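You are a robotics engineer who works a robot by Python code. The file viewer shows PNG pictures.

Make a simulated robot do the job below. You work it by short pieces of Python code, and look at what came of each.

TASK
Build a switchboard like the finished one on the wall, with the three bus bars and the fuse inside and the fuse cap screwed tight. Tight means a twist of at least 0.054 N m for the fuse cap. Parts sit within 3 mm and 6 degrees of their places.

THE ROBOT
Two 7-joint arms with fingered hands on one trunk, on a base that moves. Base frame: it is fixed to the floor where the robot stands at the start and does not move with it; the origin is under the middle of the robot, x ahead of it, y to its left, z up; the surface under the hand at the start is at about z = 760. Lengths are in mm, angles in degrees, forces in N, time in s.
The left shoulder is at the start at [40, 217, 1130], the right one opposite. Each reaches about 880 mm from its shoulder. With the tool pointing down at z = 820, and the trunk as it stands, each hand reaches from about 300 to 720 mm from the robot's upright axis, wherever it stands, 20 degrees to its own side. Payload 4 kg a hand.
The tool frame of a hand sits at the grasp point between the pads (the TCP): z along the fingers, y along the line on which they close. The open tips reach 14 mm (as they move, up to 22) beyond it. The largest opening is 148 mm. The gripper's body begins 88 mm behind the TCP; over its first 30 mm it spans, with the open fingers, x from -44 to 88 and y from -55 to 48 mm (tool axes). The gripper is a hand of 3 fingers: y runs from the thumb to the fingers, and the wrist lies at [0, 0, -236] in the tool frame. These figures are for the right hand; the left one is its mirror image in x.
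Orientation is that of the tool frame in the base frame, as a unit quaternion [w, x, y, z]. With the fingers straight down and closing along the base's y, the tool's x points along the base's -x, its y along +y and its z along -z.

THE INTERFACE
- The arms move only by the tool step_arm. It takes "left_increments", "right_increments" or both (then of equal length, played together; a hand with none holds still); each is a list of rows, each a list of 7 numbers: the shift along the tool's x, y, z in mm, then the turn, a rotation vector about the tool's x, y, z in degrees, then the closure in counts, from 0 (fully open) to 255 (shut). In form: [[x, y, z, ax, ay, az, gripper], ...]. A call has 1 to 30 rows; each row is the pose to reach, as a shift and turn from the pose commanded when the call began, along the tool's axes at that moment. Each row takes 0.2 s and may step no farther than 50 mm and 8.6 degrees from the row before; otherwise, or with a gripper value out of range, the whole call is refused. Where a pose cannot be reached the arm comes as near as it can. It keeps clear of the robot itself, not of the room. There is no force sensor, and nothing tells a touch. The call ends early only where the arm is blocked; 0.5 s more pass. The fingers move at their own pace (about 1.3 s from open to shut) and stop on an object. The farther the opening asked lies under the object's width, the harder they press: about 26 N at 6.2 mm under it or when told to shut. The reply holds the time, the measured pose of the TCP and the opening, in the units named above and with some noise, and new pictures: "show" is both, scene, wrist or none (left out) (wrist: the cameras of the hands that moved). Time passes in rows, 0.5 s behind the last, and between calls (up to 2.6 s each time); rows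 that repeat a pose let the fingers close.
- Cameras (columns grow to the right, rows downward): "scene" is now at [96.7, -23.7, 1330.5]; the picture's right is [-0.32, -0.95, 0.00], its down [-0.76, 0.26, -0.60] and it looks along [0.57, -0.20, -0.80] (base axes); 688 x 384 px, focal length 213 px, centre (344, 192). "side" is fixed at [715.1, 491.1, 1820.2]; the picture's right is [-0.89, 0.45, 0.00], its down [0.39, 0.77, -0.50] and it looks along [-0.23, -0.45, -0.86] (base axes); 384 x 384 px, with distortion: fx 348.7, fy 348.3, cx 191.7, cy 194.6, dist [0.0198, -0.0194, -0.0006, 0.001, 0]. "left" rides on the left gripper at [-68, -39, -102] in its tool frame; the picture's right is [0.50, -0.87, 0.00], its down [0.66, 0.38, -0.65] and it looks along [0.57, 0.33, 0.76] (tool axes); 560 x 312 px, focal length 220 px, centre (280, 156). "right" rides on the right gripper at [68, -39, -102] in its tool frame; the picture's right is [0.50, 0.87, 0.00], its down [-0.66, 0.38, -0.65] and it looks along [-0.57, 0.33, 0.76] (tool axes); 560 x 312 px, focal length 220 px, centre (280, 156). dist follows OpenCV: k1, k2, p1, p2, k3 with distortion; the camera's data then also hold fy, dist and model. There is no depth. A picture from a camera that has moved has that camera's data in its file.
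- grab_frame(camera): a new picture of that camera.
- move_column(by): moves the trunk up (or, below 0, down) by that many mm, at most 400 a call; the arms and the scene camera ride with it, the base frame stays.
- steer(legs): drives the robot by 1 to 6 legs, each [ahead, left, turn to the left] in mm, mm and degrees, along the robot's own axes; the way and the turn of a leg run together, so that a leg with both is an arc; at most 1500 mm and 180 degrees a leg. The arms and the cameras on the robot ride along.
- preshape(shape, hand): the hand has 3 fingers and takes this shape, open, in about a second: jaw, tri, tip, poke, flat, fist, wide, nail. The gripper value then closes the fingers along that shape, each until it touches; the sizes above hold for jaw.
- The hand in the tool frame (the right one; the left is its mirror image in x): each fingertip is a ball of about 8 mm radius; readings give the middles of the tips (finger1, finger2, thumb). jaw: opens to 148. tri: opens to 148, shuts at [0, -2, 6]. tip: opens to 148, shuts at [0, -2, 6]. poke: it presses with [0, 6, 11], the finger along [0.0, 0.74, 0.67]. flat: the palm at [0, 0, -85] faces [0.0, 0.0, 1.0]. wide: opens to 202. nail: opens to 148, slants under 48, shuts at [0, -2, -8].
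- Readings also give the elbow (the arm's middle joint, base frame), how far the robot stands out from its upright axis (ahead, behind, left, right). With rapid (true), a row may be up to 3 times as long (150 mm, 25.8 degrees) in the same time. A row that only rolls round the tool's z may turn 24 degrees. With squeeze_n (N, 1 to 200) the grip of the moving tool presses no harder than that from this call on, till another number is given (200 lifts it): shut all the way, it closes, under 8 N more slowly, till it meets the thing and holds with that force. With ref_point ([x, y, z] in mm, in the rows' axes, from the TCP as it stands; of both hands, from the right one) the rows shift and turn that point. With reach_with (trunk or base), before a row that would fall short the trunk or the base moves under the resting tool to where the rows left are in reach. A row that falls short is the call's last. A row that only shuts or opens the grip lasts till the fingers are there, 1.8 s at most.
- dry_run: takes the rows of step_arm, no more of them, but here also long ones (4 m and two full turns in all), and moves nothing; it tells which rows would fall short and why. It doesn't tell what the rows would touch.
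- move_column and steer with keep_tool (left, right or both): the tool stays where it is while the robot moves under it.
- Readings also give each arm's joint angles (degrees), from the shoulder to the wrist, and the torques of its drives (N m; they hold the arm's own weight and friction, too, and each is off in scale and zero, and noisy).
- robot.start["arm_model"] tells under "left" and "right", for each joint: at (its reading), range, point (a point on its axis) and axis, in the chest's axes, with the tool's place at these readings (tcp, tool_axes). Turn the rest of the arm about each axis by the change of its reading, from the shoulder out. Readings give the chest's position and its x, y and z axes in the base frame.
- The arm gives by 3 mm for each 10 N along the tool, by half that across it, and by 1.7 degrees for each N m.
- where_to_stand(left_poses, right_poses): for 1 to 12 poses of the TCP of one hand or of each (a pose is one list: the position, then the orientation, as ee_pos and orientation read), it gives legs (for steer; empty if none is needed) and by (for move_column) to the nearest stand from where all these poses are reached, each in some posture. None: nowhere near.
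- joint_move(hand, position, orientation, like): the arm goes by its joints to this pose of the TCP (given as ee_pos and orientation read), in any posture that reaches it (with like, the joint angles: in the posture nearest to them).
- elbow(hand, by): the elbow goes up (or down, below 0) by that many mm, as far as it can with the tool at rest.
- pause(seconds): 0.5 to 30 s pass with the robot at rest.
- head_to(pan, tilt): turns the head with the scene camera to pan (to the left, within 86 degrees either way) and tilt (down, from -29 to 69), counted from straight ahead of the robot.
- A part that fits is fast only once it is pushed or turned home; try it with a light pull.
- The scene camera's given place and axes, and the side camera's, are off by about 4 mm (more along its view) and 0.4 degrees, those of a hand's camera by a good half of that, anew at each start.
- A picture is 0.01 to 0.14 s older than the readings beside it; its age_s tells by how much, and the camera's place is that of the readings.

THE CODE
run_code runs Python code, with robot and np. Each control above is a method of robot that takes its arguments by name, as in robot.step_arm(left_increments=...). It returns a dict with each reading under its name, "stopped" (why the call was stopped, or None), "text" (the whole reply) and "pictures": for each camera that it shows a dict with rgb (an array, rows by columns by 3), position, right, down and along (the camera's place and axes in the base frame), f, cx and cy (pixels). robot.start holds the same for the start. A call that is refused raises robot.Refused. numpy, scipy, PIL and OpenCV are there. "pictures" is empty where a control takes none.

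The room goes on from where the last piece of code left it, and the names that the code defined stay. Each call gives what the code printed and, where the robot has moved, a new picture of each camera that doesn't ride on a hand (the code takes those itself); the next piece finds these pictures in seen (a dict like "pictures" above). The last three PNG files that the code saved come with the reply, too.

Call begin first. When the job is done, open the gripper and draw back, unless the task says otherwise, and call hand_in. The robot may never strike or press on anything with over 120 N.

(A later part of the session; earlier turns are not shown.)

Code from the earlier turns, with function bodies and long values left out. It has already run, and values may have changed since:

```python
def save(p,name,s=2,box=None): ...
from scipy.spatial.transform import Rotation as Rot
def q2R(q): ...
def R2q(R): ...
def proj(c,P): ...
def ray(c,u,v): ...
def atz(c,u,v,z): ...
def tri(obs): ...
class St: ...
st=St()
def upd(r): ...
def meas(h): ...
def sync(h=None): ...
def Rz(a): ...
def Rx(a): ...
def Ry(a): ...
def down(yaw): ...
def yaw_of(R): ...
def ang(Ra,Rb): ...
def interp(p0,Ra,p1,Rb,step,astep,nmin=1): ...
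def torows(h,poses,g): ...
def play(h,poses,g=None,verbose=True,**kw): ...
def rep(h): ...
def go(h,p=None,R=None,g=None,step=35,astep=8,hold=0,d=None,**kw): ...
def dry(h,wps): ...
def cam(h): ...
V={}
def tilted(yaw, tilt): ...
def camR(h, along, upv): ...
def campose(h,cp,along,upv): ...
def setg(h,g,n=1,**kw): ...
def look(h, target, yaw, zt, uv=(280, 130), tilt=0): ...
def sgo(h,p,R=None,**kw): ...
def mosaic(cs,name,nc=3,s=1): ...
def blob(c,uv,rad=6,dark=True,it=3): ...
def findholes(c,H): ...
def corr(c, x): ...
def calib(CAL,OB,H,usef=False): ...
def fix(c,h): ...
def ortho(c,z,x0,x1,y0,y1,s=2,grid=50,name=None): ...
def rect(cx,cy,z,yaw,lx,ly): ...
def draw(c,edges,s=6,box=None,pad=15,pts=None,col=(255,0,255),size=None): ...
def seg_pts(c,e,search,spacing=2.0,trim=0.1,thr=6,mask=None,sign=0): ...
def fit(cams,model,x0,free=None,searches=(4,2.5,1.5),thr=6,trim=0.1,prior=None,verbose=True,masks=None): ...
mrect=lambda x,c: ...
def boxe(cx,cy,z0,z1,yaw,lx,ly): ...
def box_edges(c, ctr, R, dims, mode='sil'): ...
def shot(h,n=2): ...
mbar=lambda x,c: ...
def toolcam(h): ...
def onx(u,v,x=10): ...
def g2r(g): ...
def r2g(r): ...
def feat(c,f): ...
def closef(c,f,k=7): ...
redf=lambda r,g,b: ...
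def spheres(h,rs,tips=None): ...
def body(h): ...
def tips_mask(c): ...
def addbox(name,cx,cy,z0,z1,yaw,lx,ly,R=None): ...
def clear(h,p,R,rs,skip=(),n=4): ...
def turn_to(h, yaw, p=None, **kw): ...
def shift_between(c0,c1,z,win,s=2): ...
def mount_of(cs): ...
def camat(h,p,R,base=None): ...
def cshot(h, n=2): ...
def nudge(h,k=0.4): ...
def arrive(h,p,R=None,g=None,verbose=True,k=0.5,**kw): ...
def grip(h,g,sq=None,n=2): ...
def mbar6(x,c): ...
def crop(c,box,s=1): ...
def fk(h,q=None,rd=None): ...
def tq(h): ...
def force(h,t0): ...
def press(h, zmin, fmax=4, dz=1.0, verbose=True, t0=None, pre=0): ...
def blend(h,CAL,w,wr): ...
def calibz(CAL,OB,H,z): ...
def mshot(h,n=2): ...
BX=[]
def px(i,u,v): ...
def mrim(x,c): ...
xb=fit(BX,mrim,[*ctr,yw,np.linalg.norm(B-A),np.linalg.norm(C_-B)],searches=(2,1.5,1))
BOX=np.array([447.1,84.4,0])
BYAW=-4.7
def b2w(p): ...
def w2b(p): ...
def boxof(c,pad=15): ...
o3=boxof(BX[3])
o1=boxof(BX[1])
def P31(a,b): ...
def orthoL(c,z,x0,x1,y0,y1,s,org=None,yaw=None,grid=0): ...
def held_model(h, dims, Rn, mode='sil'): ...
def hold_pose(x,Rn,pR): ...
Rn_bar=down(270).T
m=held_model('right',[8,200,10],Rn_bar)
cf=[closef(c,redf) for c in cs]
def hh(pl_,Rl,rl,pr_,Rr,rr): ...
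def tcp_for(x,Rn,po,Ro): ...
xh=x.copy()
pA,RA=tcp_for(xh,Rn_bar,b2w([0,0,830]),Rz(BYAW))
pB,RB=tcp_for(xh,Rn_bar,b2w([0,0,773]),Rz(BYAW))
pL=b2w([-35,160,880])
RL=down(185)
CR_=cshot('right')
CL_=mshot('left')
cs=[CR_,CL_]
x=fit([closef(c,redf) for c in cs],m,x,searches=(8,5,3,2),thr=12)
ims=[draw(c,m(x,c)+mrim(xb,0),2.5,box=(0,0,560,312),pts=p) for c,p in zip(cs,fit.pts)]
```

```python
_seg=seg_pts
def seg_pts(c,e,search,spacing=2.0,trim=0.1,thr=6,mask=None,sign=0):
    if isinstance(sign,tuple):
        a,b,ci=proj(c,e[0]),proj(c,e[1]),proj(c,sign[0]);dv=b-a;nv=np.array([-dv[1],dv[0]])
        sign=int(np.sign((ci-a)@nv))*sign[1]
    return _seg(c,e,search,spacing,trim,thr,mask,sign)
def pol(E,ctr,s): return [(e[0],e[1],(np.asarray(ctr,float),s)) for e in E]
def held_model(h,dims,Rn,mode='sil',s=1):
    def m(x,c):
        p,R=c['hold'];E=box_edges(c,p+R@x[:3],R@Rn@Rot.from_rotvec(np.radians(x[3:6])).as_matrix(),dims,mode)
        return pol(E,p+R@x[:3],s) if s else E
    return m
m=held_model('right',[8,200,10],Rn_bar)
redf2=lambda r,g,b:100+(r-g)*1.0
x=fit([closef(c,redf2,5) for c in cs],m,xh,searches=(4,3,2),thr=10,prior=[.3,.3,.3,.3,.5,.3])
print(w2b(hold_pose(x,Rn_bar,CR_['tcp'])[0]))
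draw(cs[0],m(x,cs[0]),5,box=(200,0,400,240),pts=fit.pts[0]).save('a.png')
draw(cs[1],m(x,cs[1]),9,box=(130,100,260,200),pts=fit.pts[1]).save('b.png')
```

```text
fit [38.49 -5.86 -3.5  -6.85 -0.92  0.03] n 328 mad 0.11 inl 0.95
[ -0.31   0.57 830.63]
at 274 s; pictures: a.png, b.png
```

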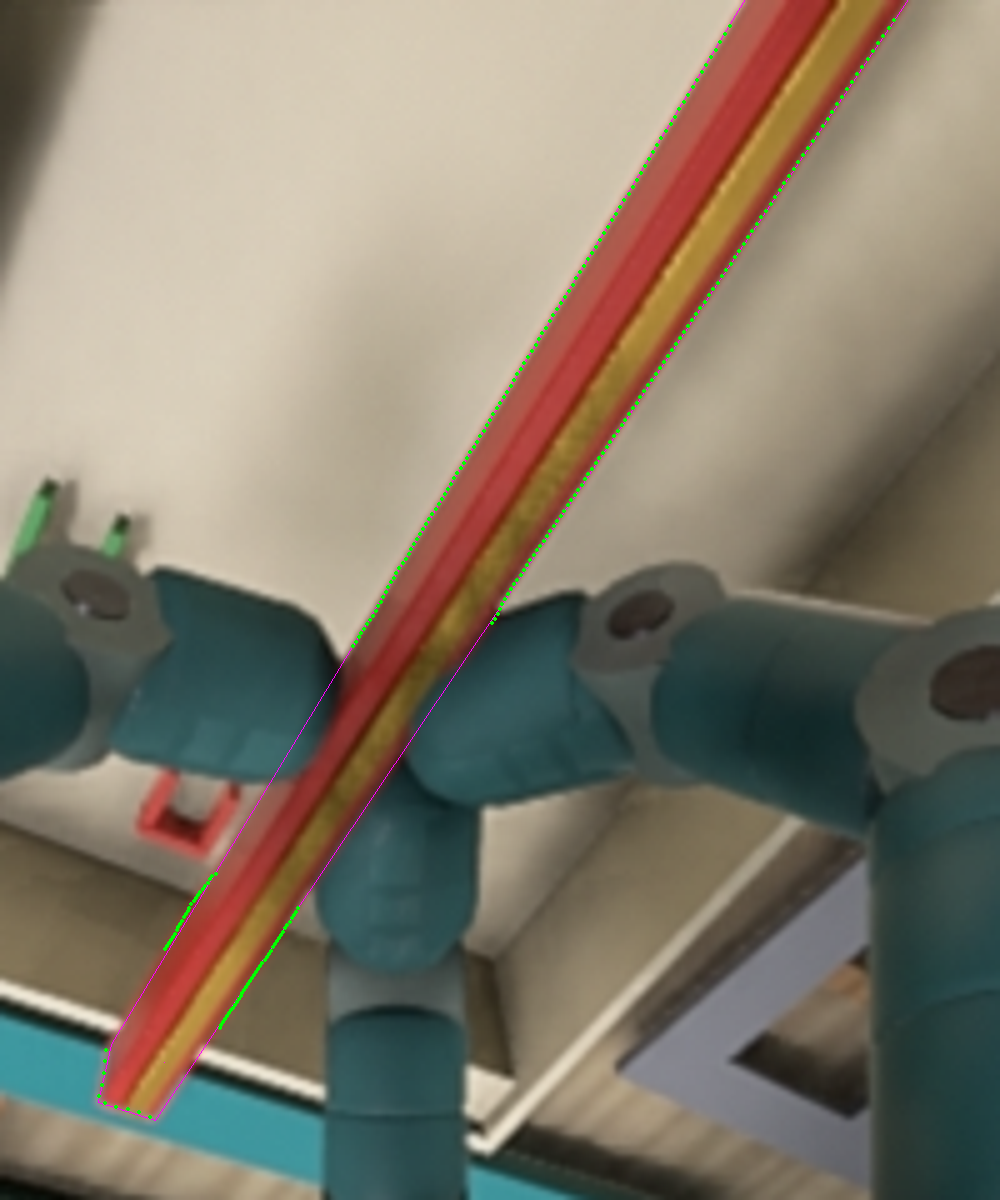

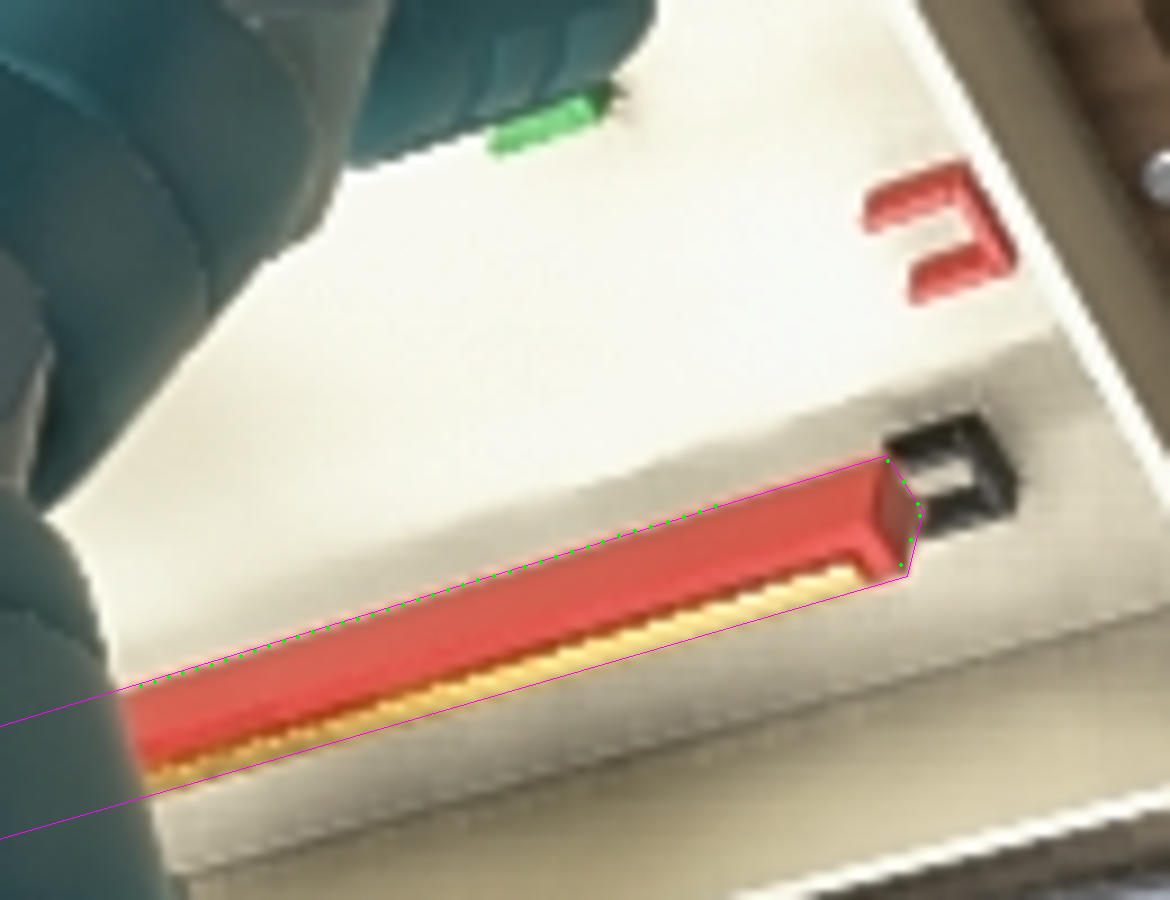

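```python
def clip_edges(xc,half,z=776):
    E=[]
    for s in(-1,1):
        P=[b2w([xc+a,s*b,z]) for a,b in((-7,half-12),(-7,half+3),(7,half+3),(7,half-12))];E+=[(P[i],P[i+1]) for i in range(3)]
    return E
xh=x.copy();xh[4]=0
pB,RB=tcp_for(xh,Rn_bar,b2w([0,0,785]),Rz(BYAW))
go('right',pB,RB,step=8,hold=2)
go('left',b2w([-35,145,865]),hold=2,verbose=False)
CR_=cshot('right');CL_=mshot('left');cs=[CR_,CL_]
for c in cs: c['hold']=CR_['tcp']
for c in cs:
    print('rim',w2b(np.r_[fit([c],mrim,xb,free=[0,1,2,3],searches=(2,1.5,1))[:3]]))
CE=clip_edges(0,100.5)
im=draw(cs[0],m(x,cs[0])+CE,12,box=(205,180,265,240));im.save('a.png')
uv=proj(cs[1],b2w([0,95,778]));draw(cs[1],m(x,cs[1])+CE,12,box=(int(uv[0])-40,int(uv[1])-30,int(uv[0])+30,int(uv[1])+30)).save('b.png')
```

```text
right t276 p [449.6  44.8 778. ] err [-0.23 -1.45  1.06] aerr [ 0.28 -0.22  0.09] yaw -94.6 w 9.6 q [90, 8, -112, 96, -114, 72, -106]
fit [446.62  84.42 804.31  -4.63 150.49 240.64] n 202 mad 0.06 inl 1.00
rim [ -0.48  -0.02 804.31]
fit [447.8   83.05 805.27  -4.56 150.49 240.64] n 169 mad 0.05 inl 1.00
rim [  0.81  -1.29 805.27]
at 277 s; pictures: scene, side, a.png, b.png
```

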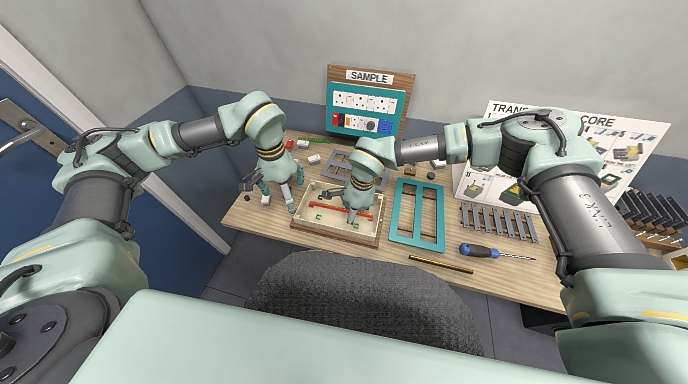

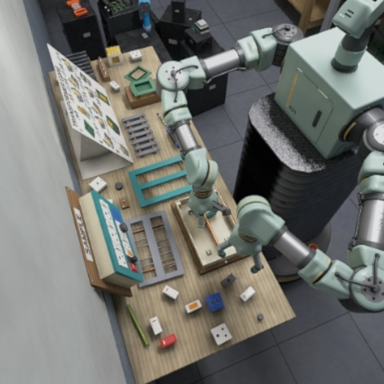

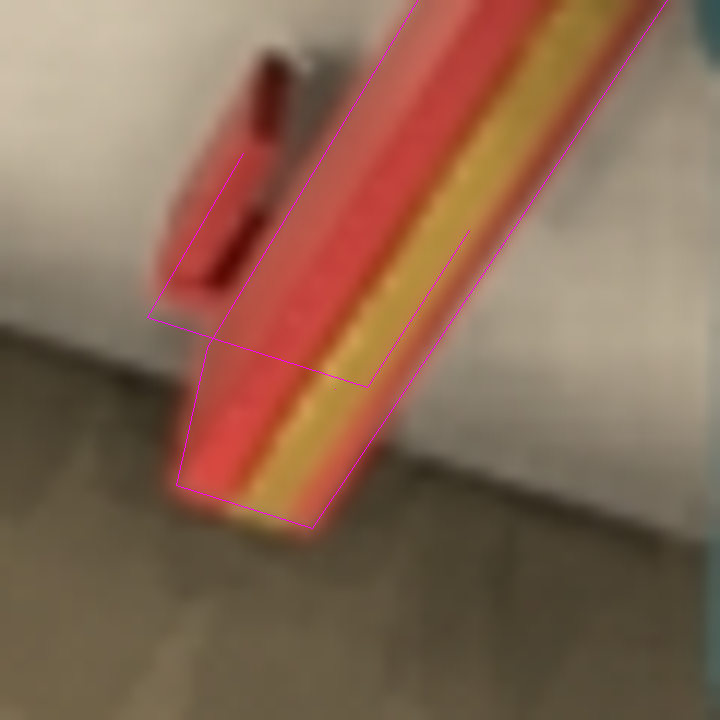

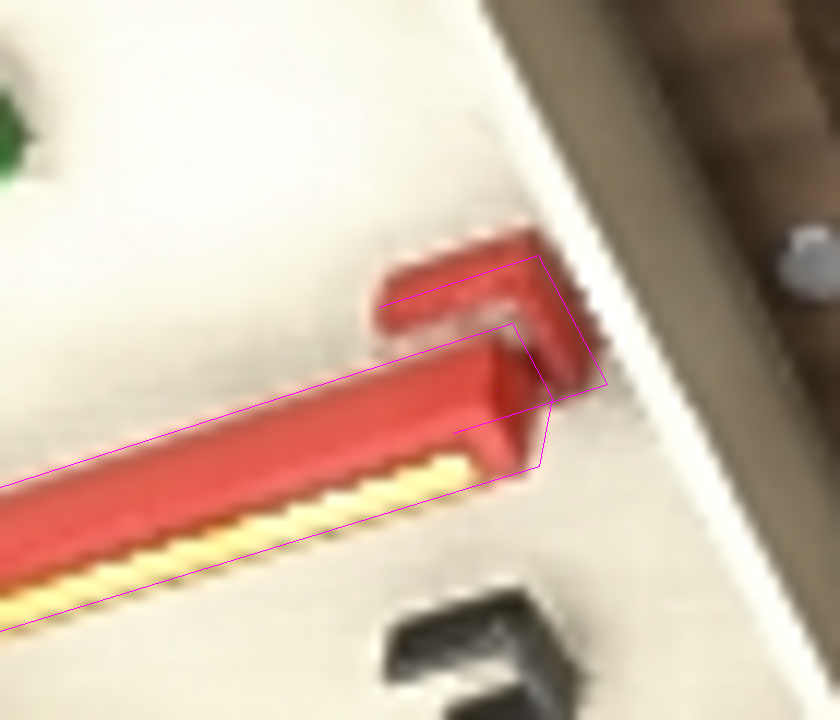

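```python
st.cmd['right']=(st.cmd['right'][0]+Rz(BYAW)@np.array([0.3,0,0.4]),st.cmd['right'][1])
go('right',pB,RB,verbose=False)
press('right',765,3)
def two(uvR,wR,PL,wL,name,s=10):
    a=cshot('right');b=mshot('left');uv=proj(b,PL)
    mosaic([crop(a,(uvR[0]-wR,uvR[1]-wR,uvR[0]+wR,uvR[1]+wR),s*wL/wR),crop(b,(int(uv[0])-wL,int(uv[1])-wL,int(uv[0])+wL,int(uv[1])+wL),s)],name,2);return a,b
two((235,205),35,b2w([0,90,775]),35,'a.png');print(st.last['right_fingertips'])
```

```text
cmd z, read z, fk z, F
 [[774.9 775.2 777.3   0.2   0.1   0.3]
 [773.9 774.9 777.3   0.    0.    0.4]
 [772.9 773.2 775.4   0.    0.2   0.6]
 [771.9 772.  773.5  -0.1   0.9   0.2]
 [770.9 770.9 773.5   0.3   0.2  -0.1]
 [769.9 769.9 771.6  -0.    0.2   0.4]
 [768.9 769.8 771.6   0.4   0.1   0.2]
 [767.9 769.4 771.   -0.4   0.    2.6]
 [766.9 767.5 771.1  -1.1  -0.7   5.1]]
[[8.7, 5.5, -10.1], [-6.8, 3.9, -8.6], [0.2, -15.0, -9.4]]
at 282 s; pictures: scene, side, a.png
```

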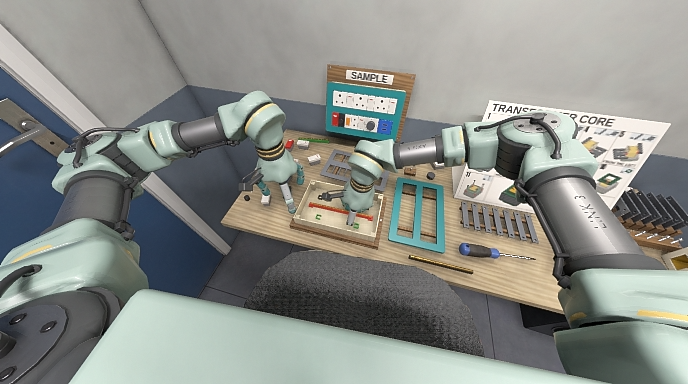

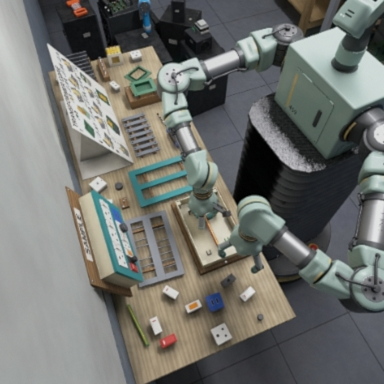

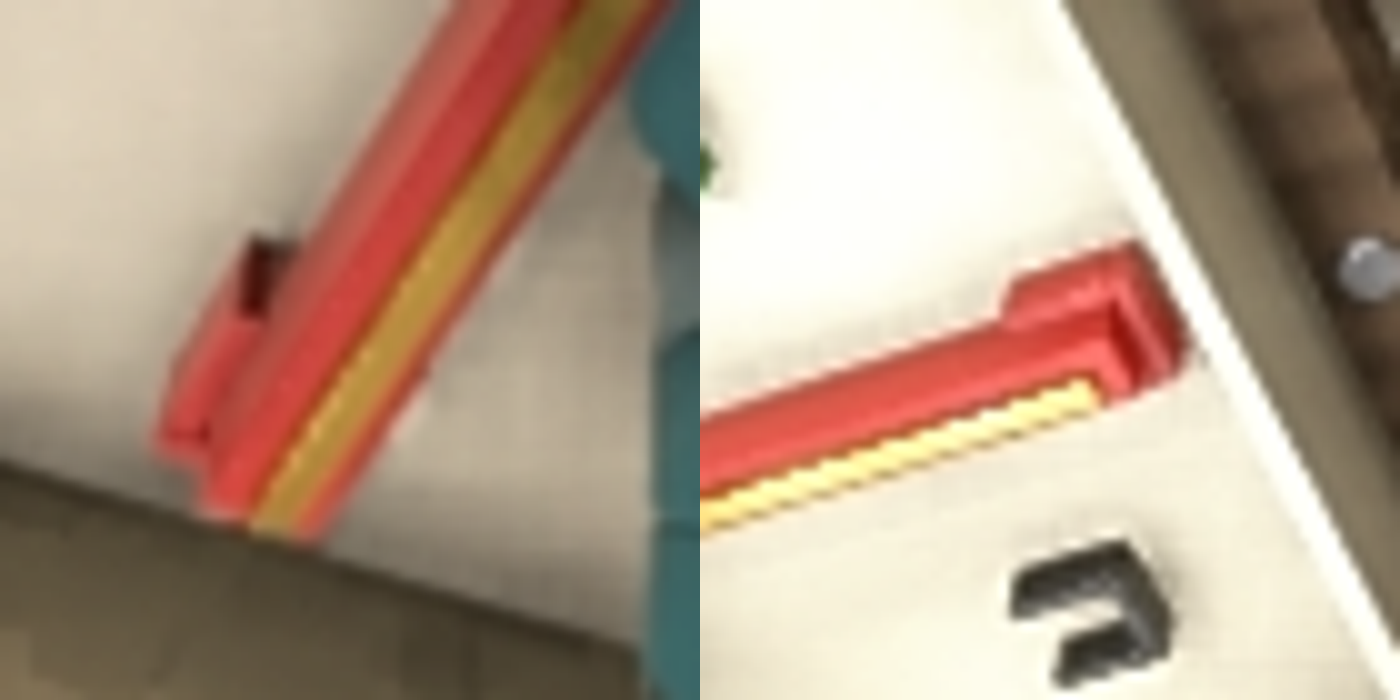

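```python
p=st.cmd['right'][0];go('right',[p[0],p[1],769.5],verbose=False)
grip('right',r2g(25),n=3)
two((235,205),35,b2w([0,90,775]),35,'a.png')
go('right',d=[0,0,25],step=8,verbose=False)
go('right',b2w([4,-30,815]),down(270+BYAW),hold=2)
CR_=cshot('right');CL_=mshot('left');cs=[CR_,CL_]
def mbarw(L): return lambda x,c:pol(box_edges(c,b2w(x[:3]),Rz(BYAW+x[3])@Rx(x[4]),[8,L,10]),b2w(x[:3]),1)
def relock(c):
    # shift the camera's pose so that the box rim fits
    x=fit([c],mrim,xb,free=[0,1,2,3],searches=(2.5,1.5,1),verbose=False,prior=[.3,.3,.3,1,0,0])
    d=dict(c);R=Rz(xb[3]-x[3]);d['position']=xb[:3]+R@(c['position']-x[:3])
    for k in('right','down','along'): d[k]=R@c[k]
    d['lock']=(x[:3]-xb[:3],x[3]-xb[3]);return d
cs=[relock(c) for c in cs];print([c['lock'] for c in cs])
mb=mbarw(200)
x=fit([closef(c,redf2,5) for c in cs],mb,[0,0,774,0,0],free=[2,4],searches=(4,3,2),thr=10)
draw(cs[0],mb(x,cs[0]),5,box=(200,0,400,240),pts=fit.pts[0]).save('b.png')
```

```text
right grip 196.4189189189189 w 35.9 tips [[22.4, 12.3, -7.4], [-24.9, 13.9, -7.5], [0.2, -25.5, -8.2]]
right t287 p [447.8  54.9 813.6] err [-0.83  0.73 -1.4 ] aerr [ 0.17  0.16 -0.08] yaw -94.8 w 33.3 q [96, 2, -112, 93, -108, 80, -109]
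[(array([1.47, 1.65, 0.21]), np.float64(-0.09687266689498397)), (array([ 1.12, -1.75,  0.11]), np.float64(0.08347716194600174))]
fit [  0.     0.   774.61   0.     0.25] n 357 mad 0.14 inl 1.00
at 287 s; pictures: scene, side, a.png, b.png
```

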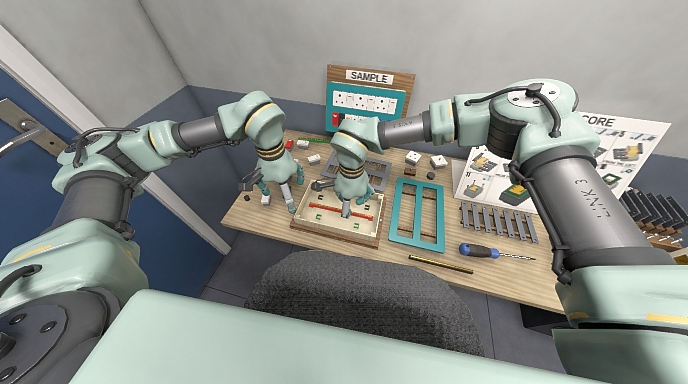

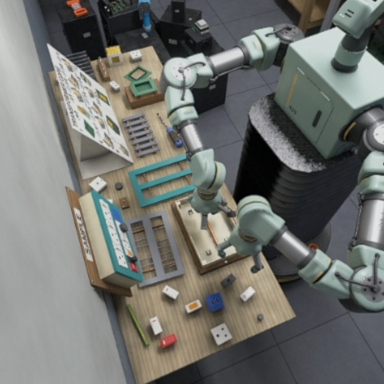

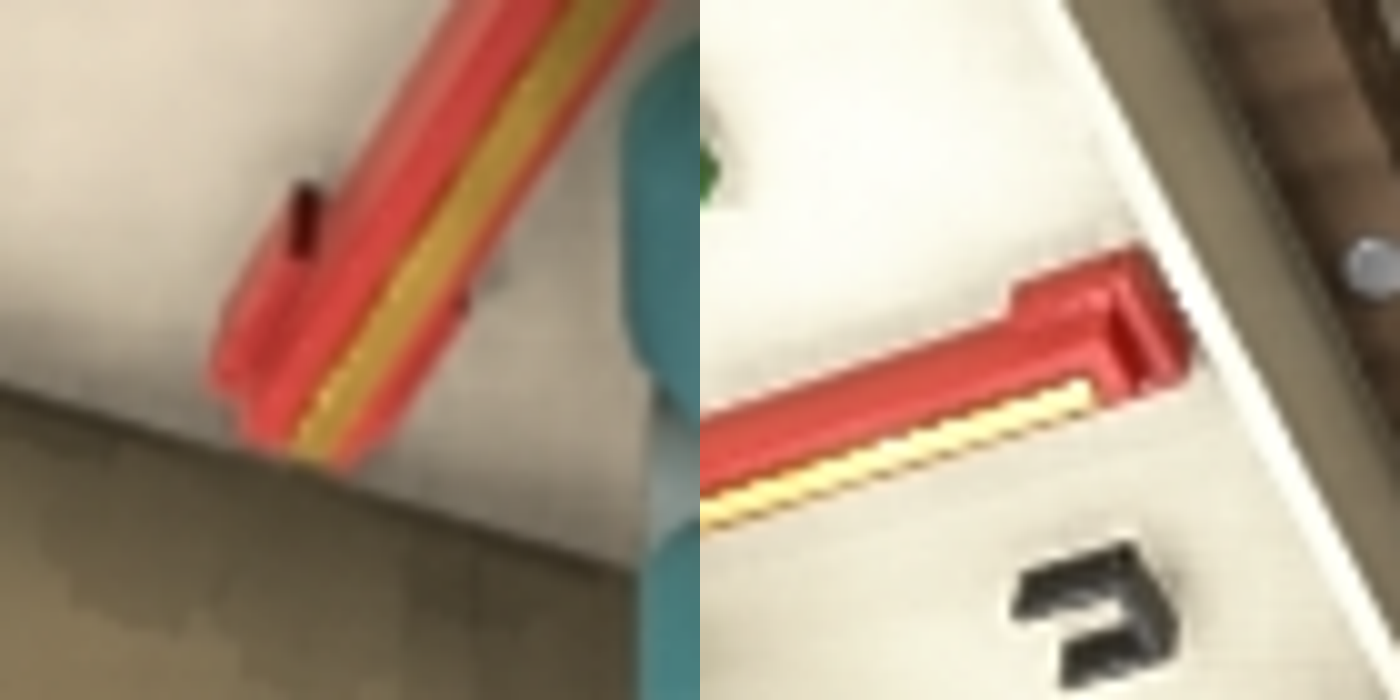

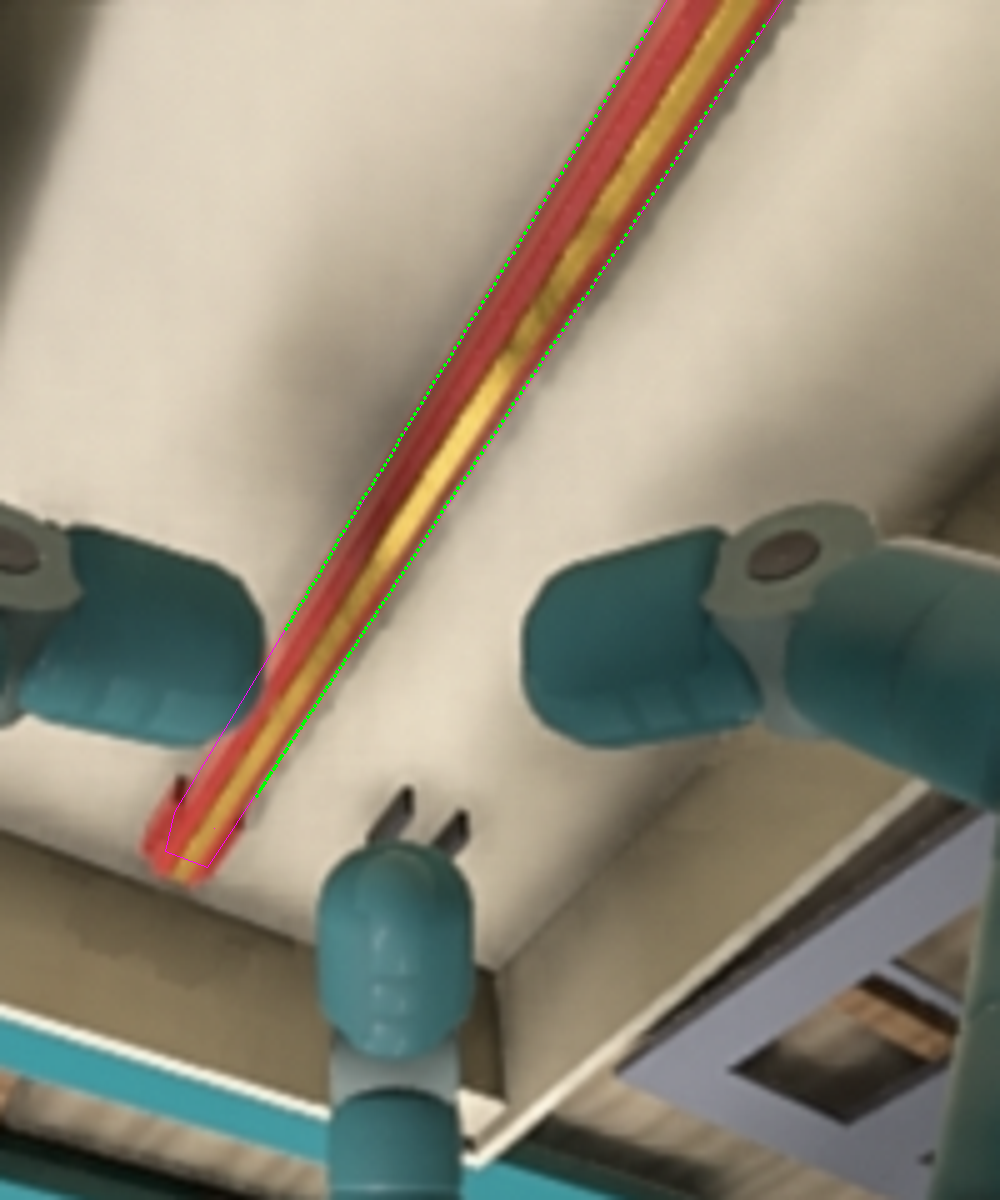

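```python
go('right',b2w([0,-20,850]),verbose=False)
def shape(h,s,g=None,sq=None):
    upd(robot.preshape(shape=s,hand=h));st.grip[h]=0
    if g is not None: grip(h,g,sq)
shape('right','tip',255,200)
st.cmd['right']=(st.cmd['right'][0]-[1.0,1.0,0],st.cmd['right'][1])
go('right',b2w([0,0,802]),step=12,hold=1)
L=press('right',783,22)
two((235,205),35,b2w([0,90,775]),35,'a.png');print(st.last['right_fingertips'])
```

```text
right grip 255 w 0.0 tips [[6.6, 5.0, 6.7], [-7.7, 3.3, 6.7], [0.5, -8.1, 5.9]]
right t296 p [447.6  86.2 802.4] err [0.5 1.8 0.4] aerr [ 0.    0.   -0.08] yaw -94.8 w 0.0 q [94, -3, -112, 87, -108, 80, -110]
cmd z, read z, fk z, F
 [[800.  800.6 803.2  -0.    0.4  -0.2]
 [799.  800.5 803.2   1.1   1.3   1.5]
 [798.  800.4 803.4   0.    1.2   4. ]
 [797.  800.4 803.4  -0.2   0.7   6.1]
 [796.  800.2 803.4   0.    0.9   7.5]
 [795.  800.5 803.5  -0.1   0.7  10.1]
 [794.  800.3 803.1  -0.1   0.5  12.1]
 [793.  800.2 803.2  -0.8  -0.3  15. ]
 [792.  800.1 803.3  -0.3   0.3  14.1]
 [791.  800.1 802.2  -1.3   0.3  18.8]
 [790.  800.  802.3  -0.5  -0.4  21. ]
 [789.  800.  802.4  -0.    0.4  19.8]
 [788.  800.  802.4  -0.6  -1.2  23.3]]
[[3.7, 2.3, 6.4], [-4.9, 2.3, 5.5], [0.3, -6.5, 6.0]]
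at 301 s; pictures: scene, side, a.png
```

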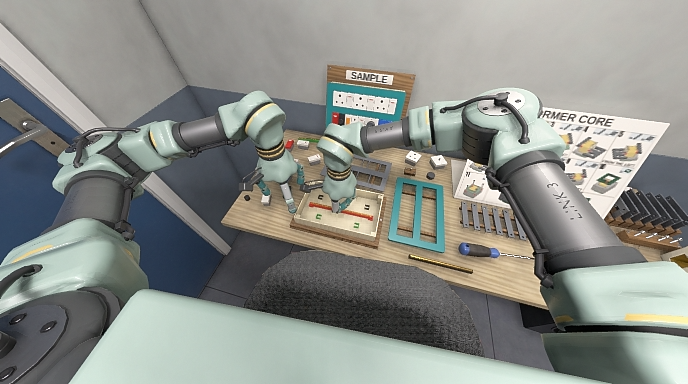

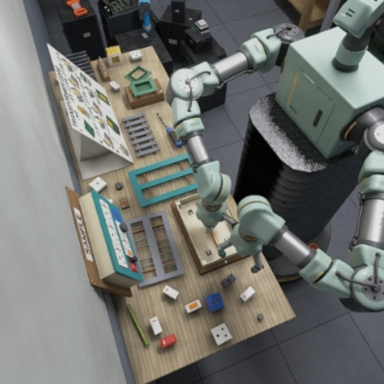

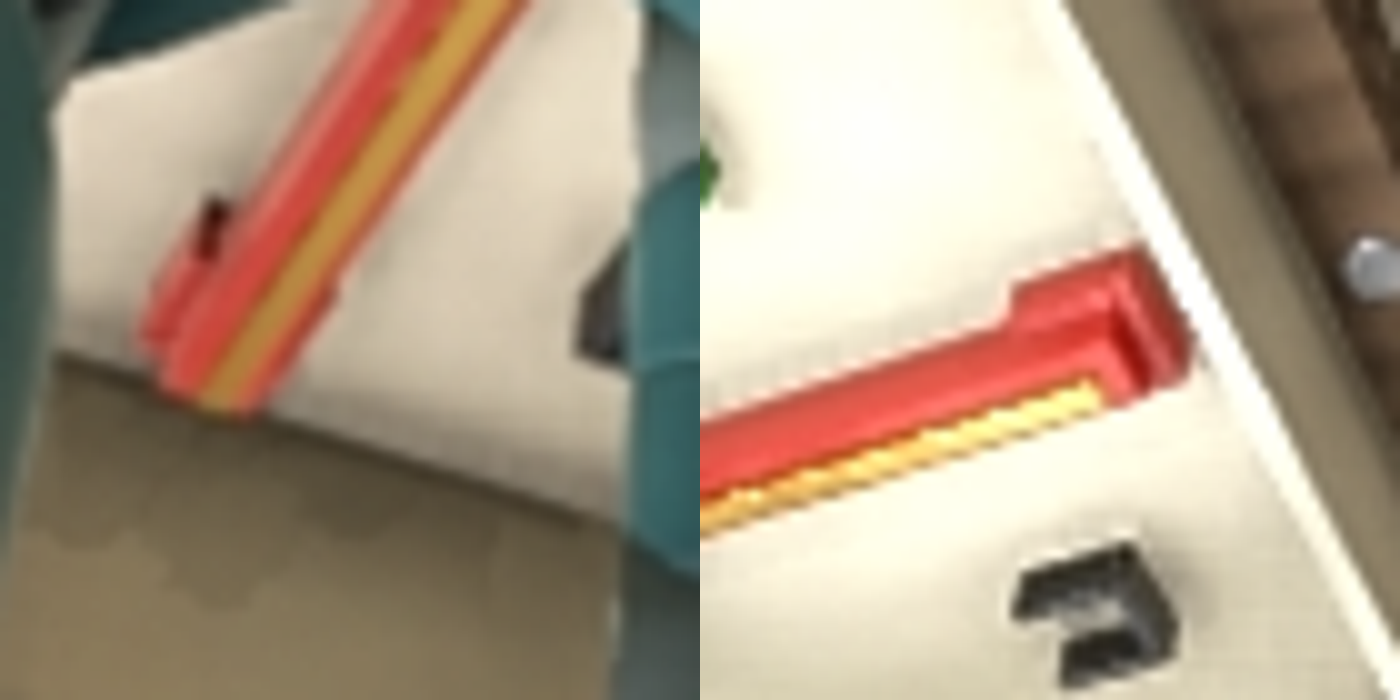

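```python
c=shot('right');cl=shot('left');S=robot.grab_frame(camera='scene')['pictures']['scene']
print(st.last['right_joint angles'],st.last['right_joint torques'],press.t0,st.last['right_elbow'])
go('right',b2w([0,0,803]),step=6,hold=1)
draw(c,mb([0,0,774.6,0,0],c),2.8,box=(0,0,560,312)).save('a.png');save(cl,'b.png',2.8);save(S,'c.png',6,(220,80,480,260))
```

```text
[93.5, -2.8, -112.6, 86.6, -107.8, 79.4, -109.7] [5.54, -1.41, -1.89, 1.19, 0.22, -0.83, -0.01] [13.59  0.34  4.92  0.39  0.14 -0.44 -0.08] [405.3, -173.1, 1143.3]
right t302 p [448.8  85.6 802.8] err [ 1.7  1.2 -0.2] aerr [0.   0.   0.16] yaw -94.5 w 0.0 q [94, -3, -112, 87, -107, 80, -110]
at 302 s; pictures: scene, side, a.png, b.png, c.png
```

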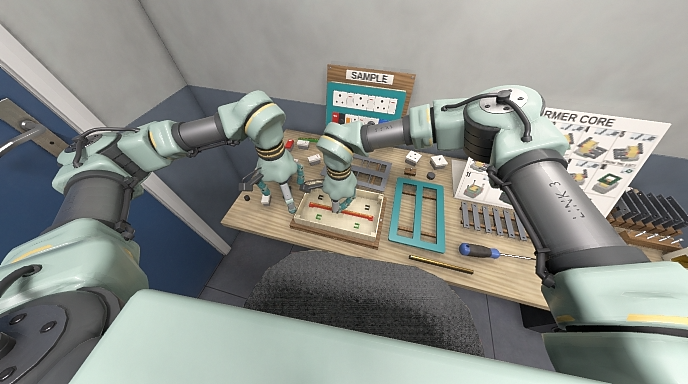

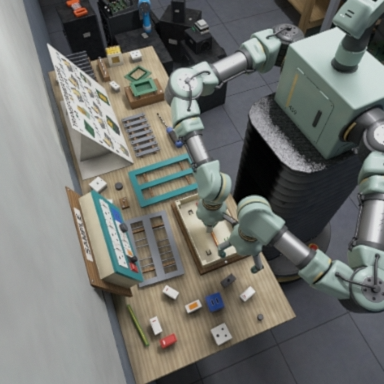

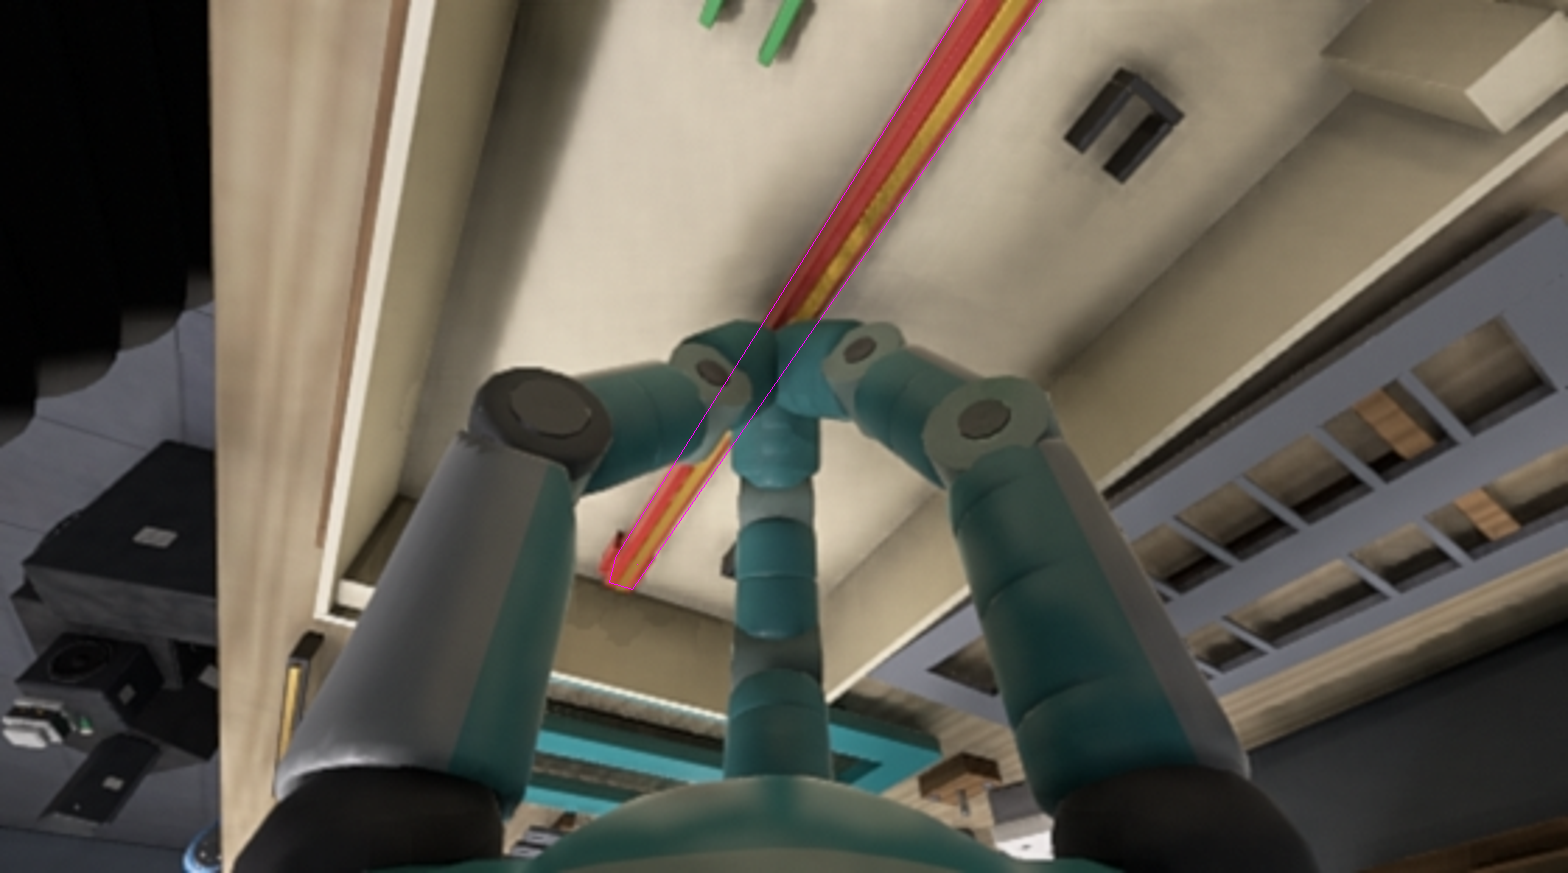

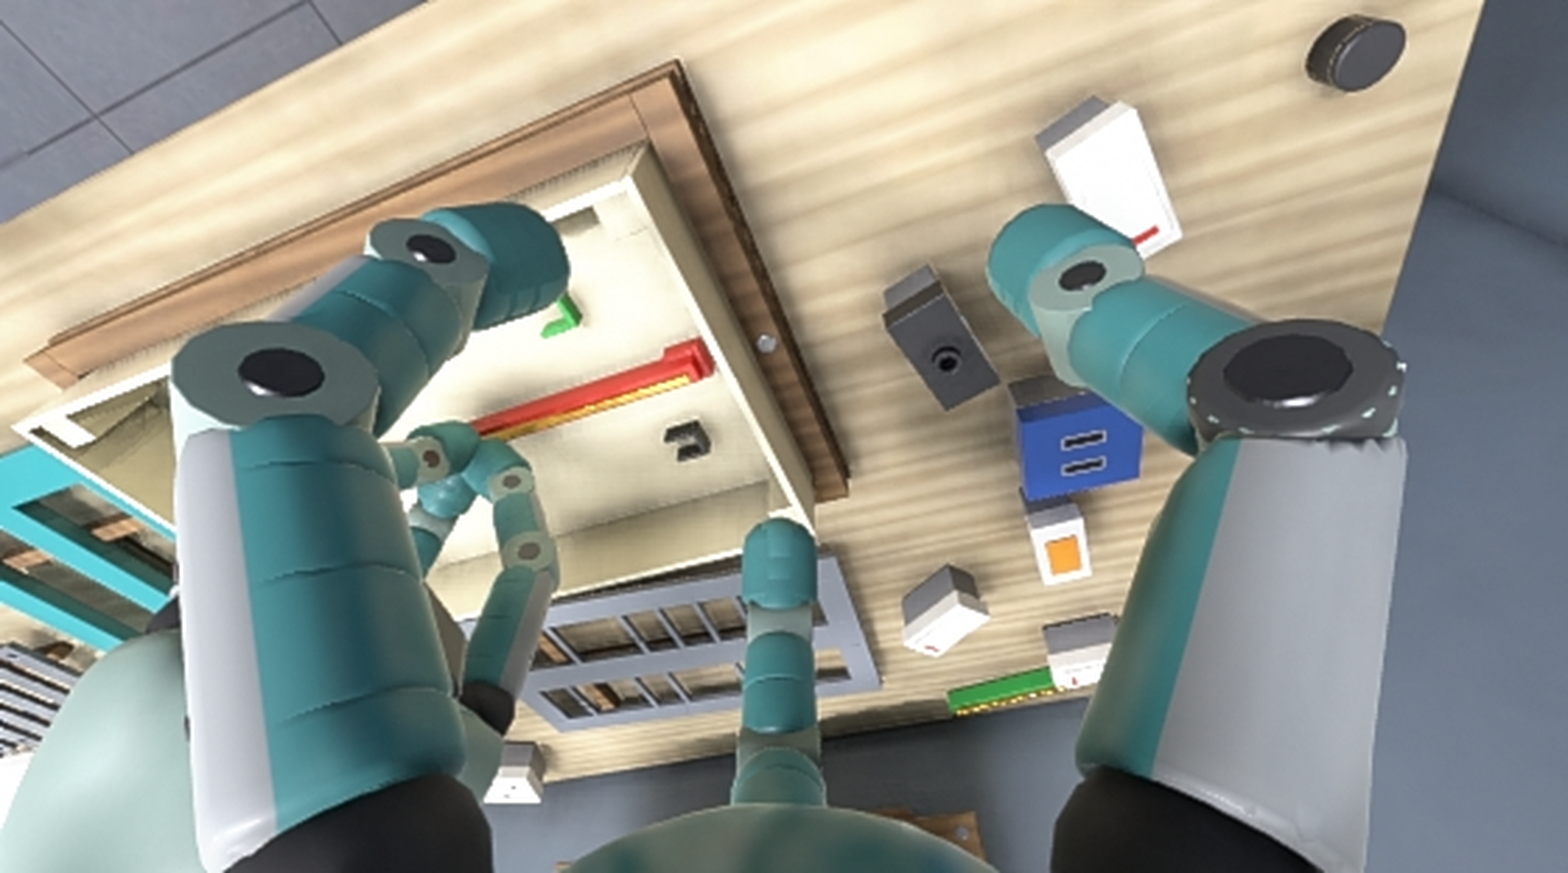

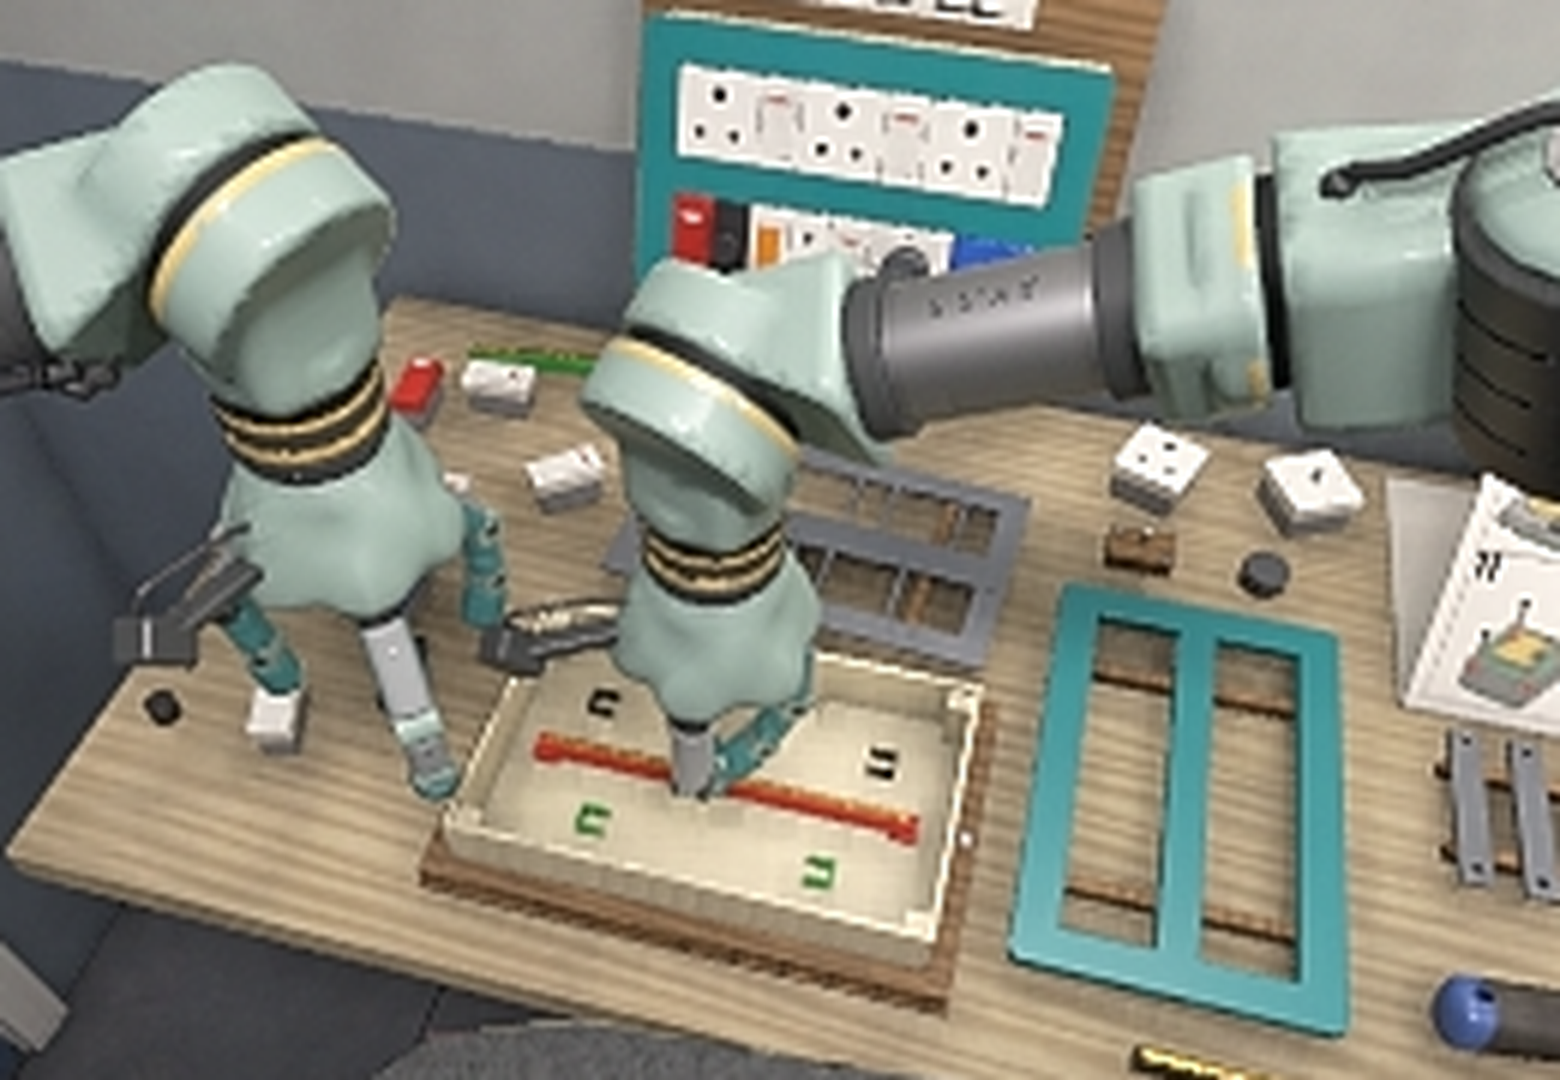

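```python
cs=[relock(c),relock(cl)];print([k['lock'] for k in cs])
def mbarw2(x,c): return pol(box_edges(c,b2w(x[:3]),Rz(BYAW+x[3])@Rx(x[4]),[x[5],200,x[6]]),b2w(x[:3]),1)
x=fit([closef(k,redf2,5) for k in cs],mbarw2,[0,0,774.6,0,0,8,10],free=[0,2,3,4],searches=(3,2,2),thr=10)
p,R=c['tcp'];E=[]
for t in c['tips']:
    P=p+R@t
    for ax in np.eye(3): E.append((P-8*ax,P+8*ax))
    print(w2b(P))
draw(cs[1],mbarw2(x,cs[1])+E,10,box=(135,110,265,200),pts=fit.pts[1]).save('a.png')
```

```text
[(array([-0.11,  2.39, -1.33]), np.float64(-0.14850416998046345)), (array([ 0.95, -1.66, -0.23]), np.float64(0.09798113347819282))]
fit [ -0.15   0.   776.63   0.24   0.28   8.    10.  ] n 241 mad 0.08 inl 1.00
[  4.82   5.34 793.63]
[  4.8   -3.26 794.48]
[ -3.99   1.95 793.97]
at 302 s; pictures: a.png
```

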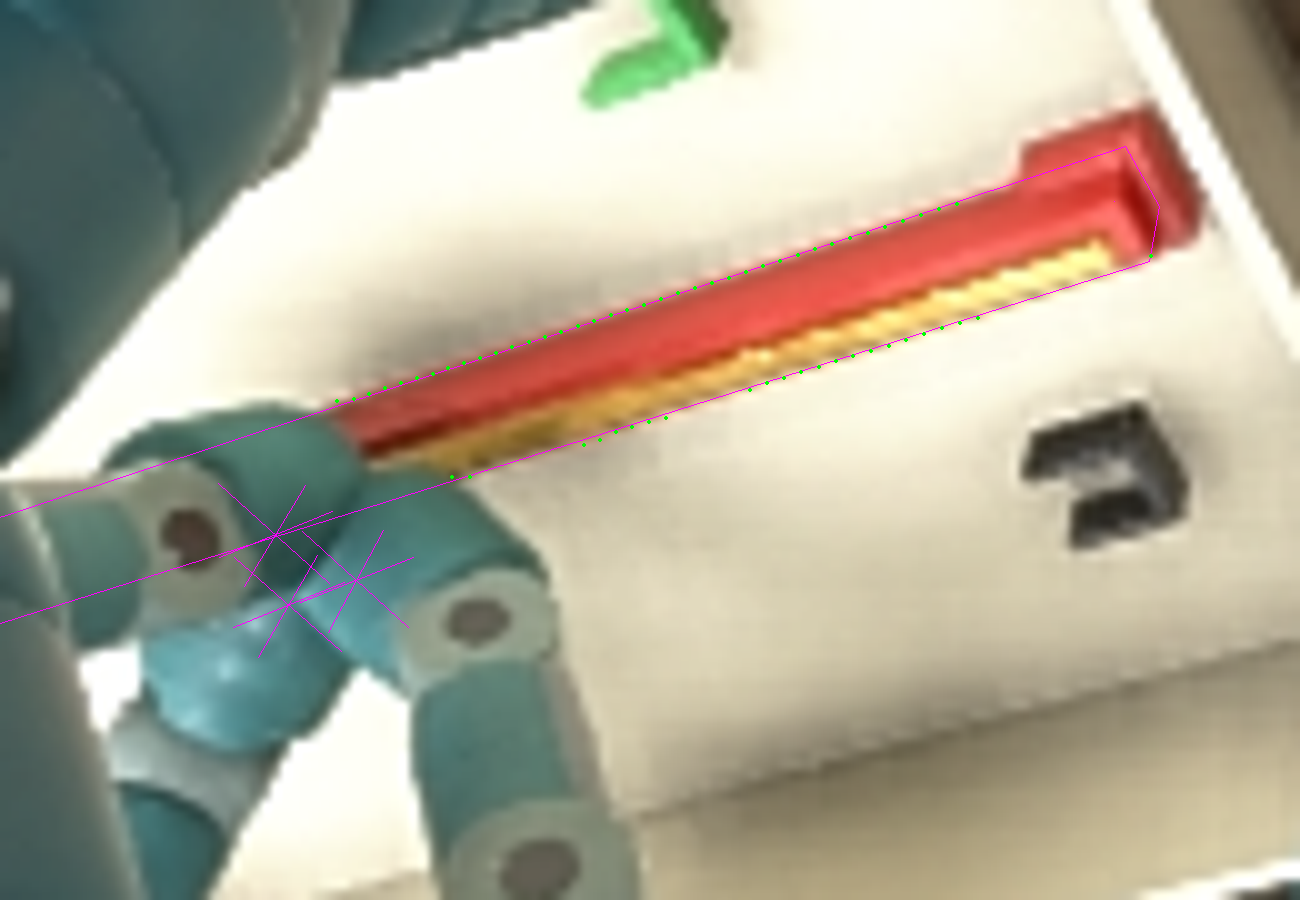

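```python
go('right',b2w([0,0,808]),verbose=False)
go('right',b2w([25,0,808]),verbose=False)
go('right',b2w([25,0,795]),step=6,hold=1)
L=press('right',778,5)
print(st.last['right_fingertips'])
go('right',b2w([25,0,808]),step=8,verbose=False)
```

```text
right t304 p [472.8  83.7 793.9] err [ 0.78  1.35 -1.1 ] aerr [0.08 0.08 0.08] yaw -94.6 w 0.0 q [93, -3, -113, 81, -106, 80, -115]
cmd z, read z, fk z, F
 [[793.  793.4 796.6   0.4   0.1  -0.4]
 [792.  793.2 796.2   0.4   0.3  -1.2]
 [791.  791.  794.7   0.    0.1  -0.3]
 [790.  790.7 793.5   0.5   0.2  -1.1]
 [789.  790.8 792.9  -0.   -0.2   0.2]
 [788.  787.2 791.6  -0.   -0.1  -0.2]
 [787.  787.  791.6   0.2   0.1  -0.6]
 [786.  785.8 789.8   0.1   0.1  -0.6]
 [785.  785.3 789.1   0.8   0.4  -0.8]
 [784.  784.9 788.    0.3   0.4  -0.4]
 [783.  784.9 787.9   0.2   0.5   1.8]
 [782.  784.8 787.4  -0.6   0.2   4. ]
 [781.  784.7 787.2  -0.3   0.6   3.4]
 [780.  784.6 787.2  -0.9   0.2   6.2]]
[[5.0, 2.1, 6.2], [-4.8, 1.9, 5.8], [0.1, -5.6, 5.1]]
at 313 s; pictures: scene, side
```

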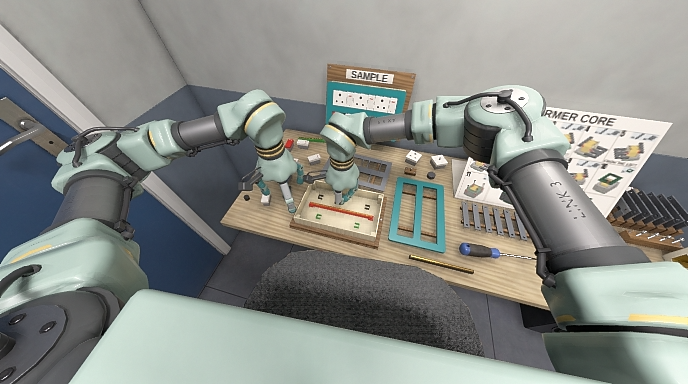

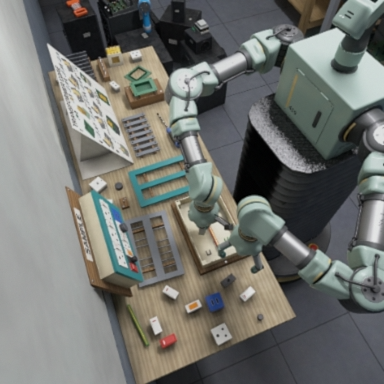

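```python
st.cmd['right']=(st.cmd['right'][0]+[0.7,1.2,0],st.cmd['right'][1])
go('right',b2w([0,-85,810]),verbose=False)
go('right',b2w([0,-85,803]),step=6,hold=1)
L=press('right',778,30,dz=1.5)
c=shot('right');cl=shot('left');print(st.last['right_fingertips'])
go('right',b2w([0,-85,810]),step=6,verbose=False)
save(c,'a.png',2.5)
```

```text
right t314 p [440.5  -0.3 802.6] err [ 0.36  0.01 -0.4 ] aerr [0.08 0.08 0.08] yaw -94.6 w 0.0 q [96, 10, -114, 102, -111, 78, -107]
cmd z, read z, fk z, F
 [[800.  801.7 803.3   0.1  -0.   -0.5]
 [798.5 801.6 803.4  -0.3  -0.1   1.7]
 [797.  801.3 800.9  -1.   -0.2   6.3]
 [795.5 801.2 801.   -1.2  -0.4   8.3]
 [794.  800.  803.1  -0.5  -0.4  10.8]
 [792.5 799.8 803.3  -1.8  -1.5  14.8]
 [791.  799.7 801.3  -1.7  -2.   17.6]
 [789.5 799.7 800.8  -1.8  -2.6  22.3]
 [788.  799.6 800.9  -2.1  -3.2  24.3]
 [786.5 798.5 801.   -2.5  -4.1  28.7]
 [785.  798.4 801.1  -2.7  -4.4  30.9]]
[[4.1, 1.1, 5.1], [-5.9, 1.7, 5.2], [-0.4, -6.7, 6.3]]
at 321 s; pictures: scene, side, a.png
```

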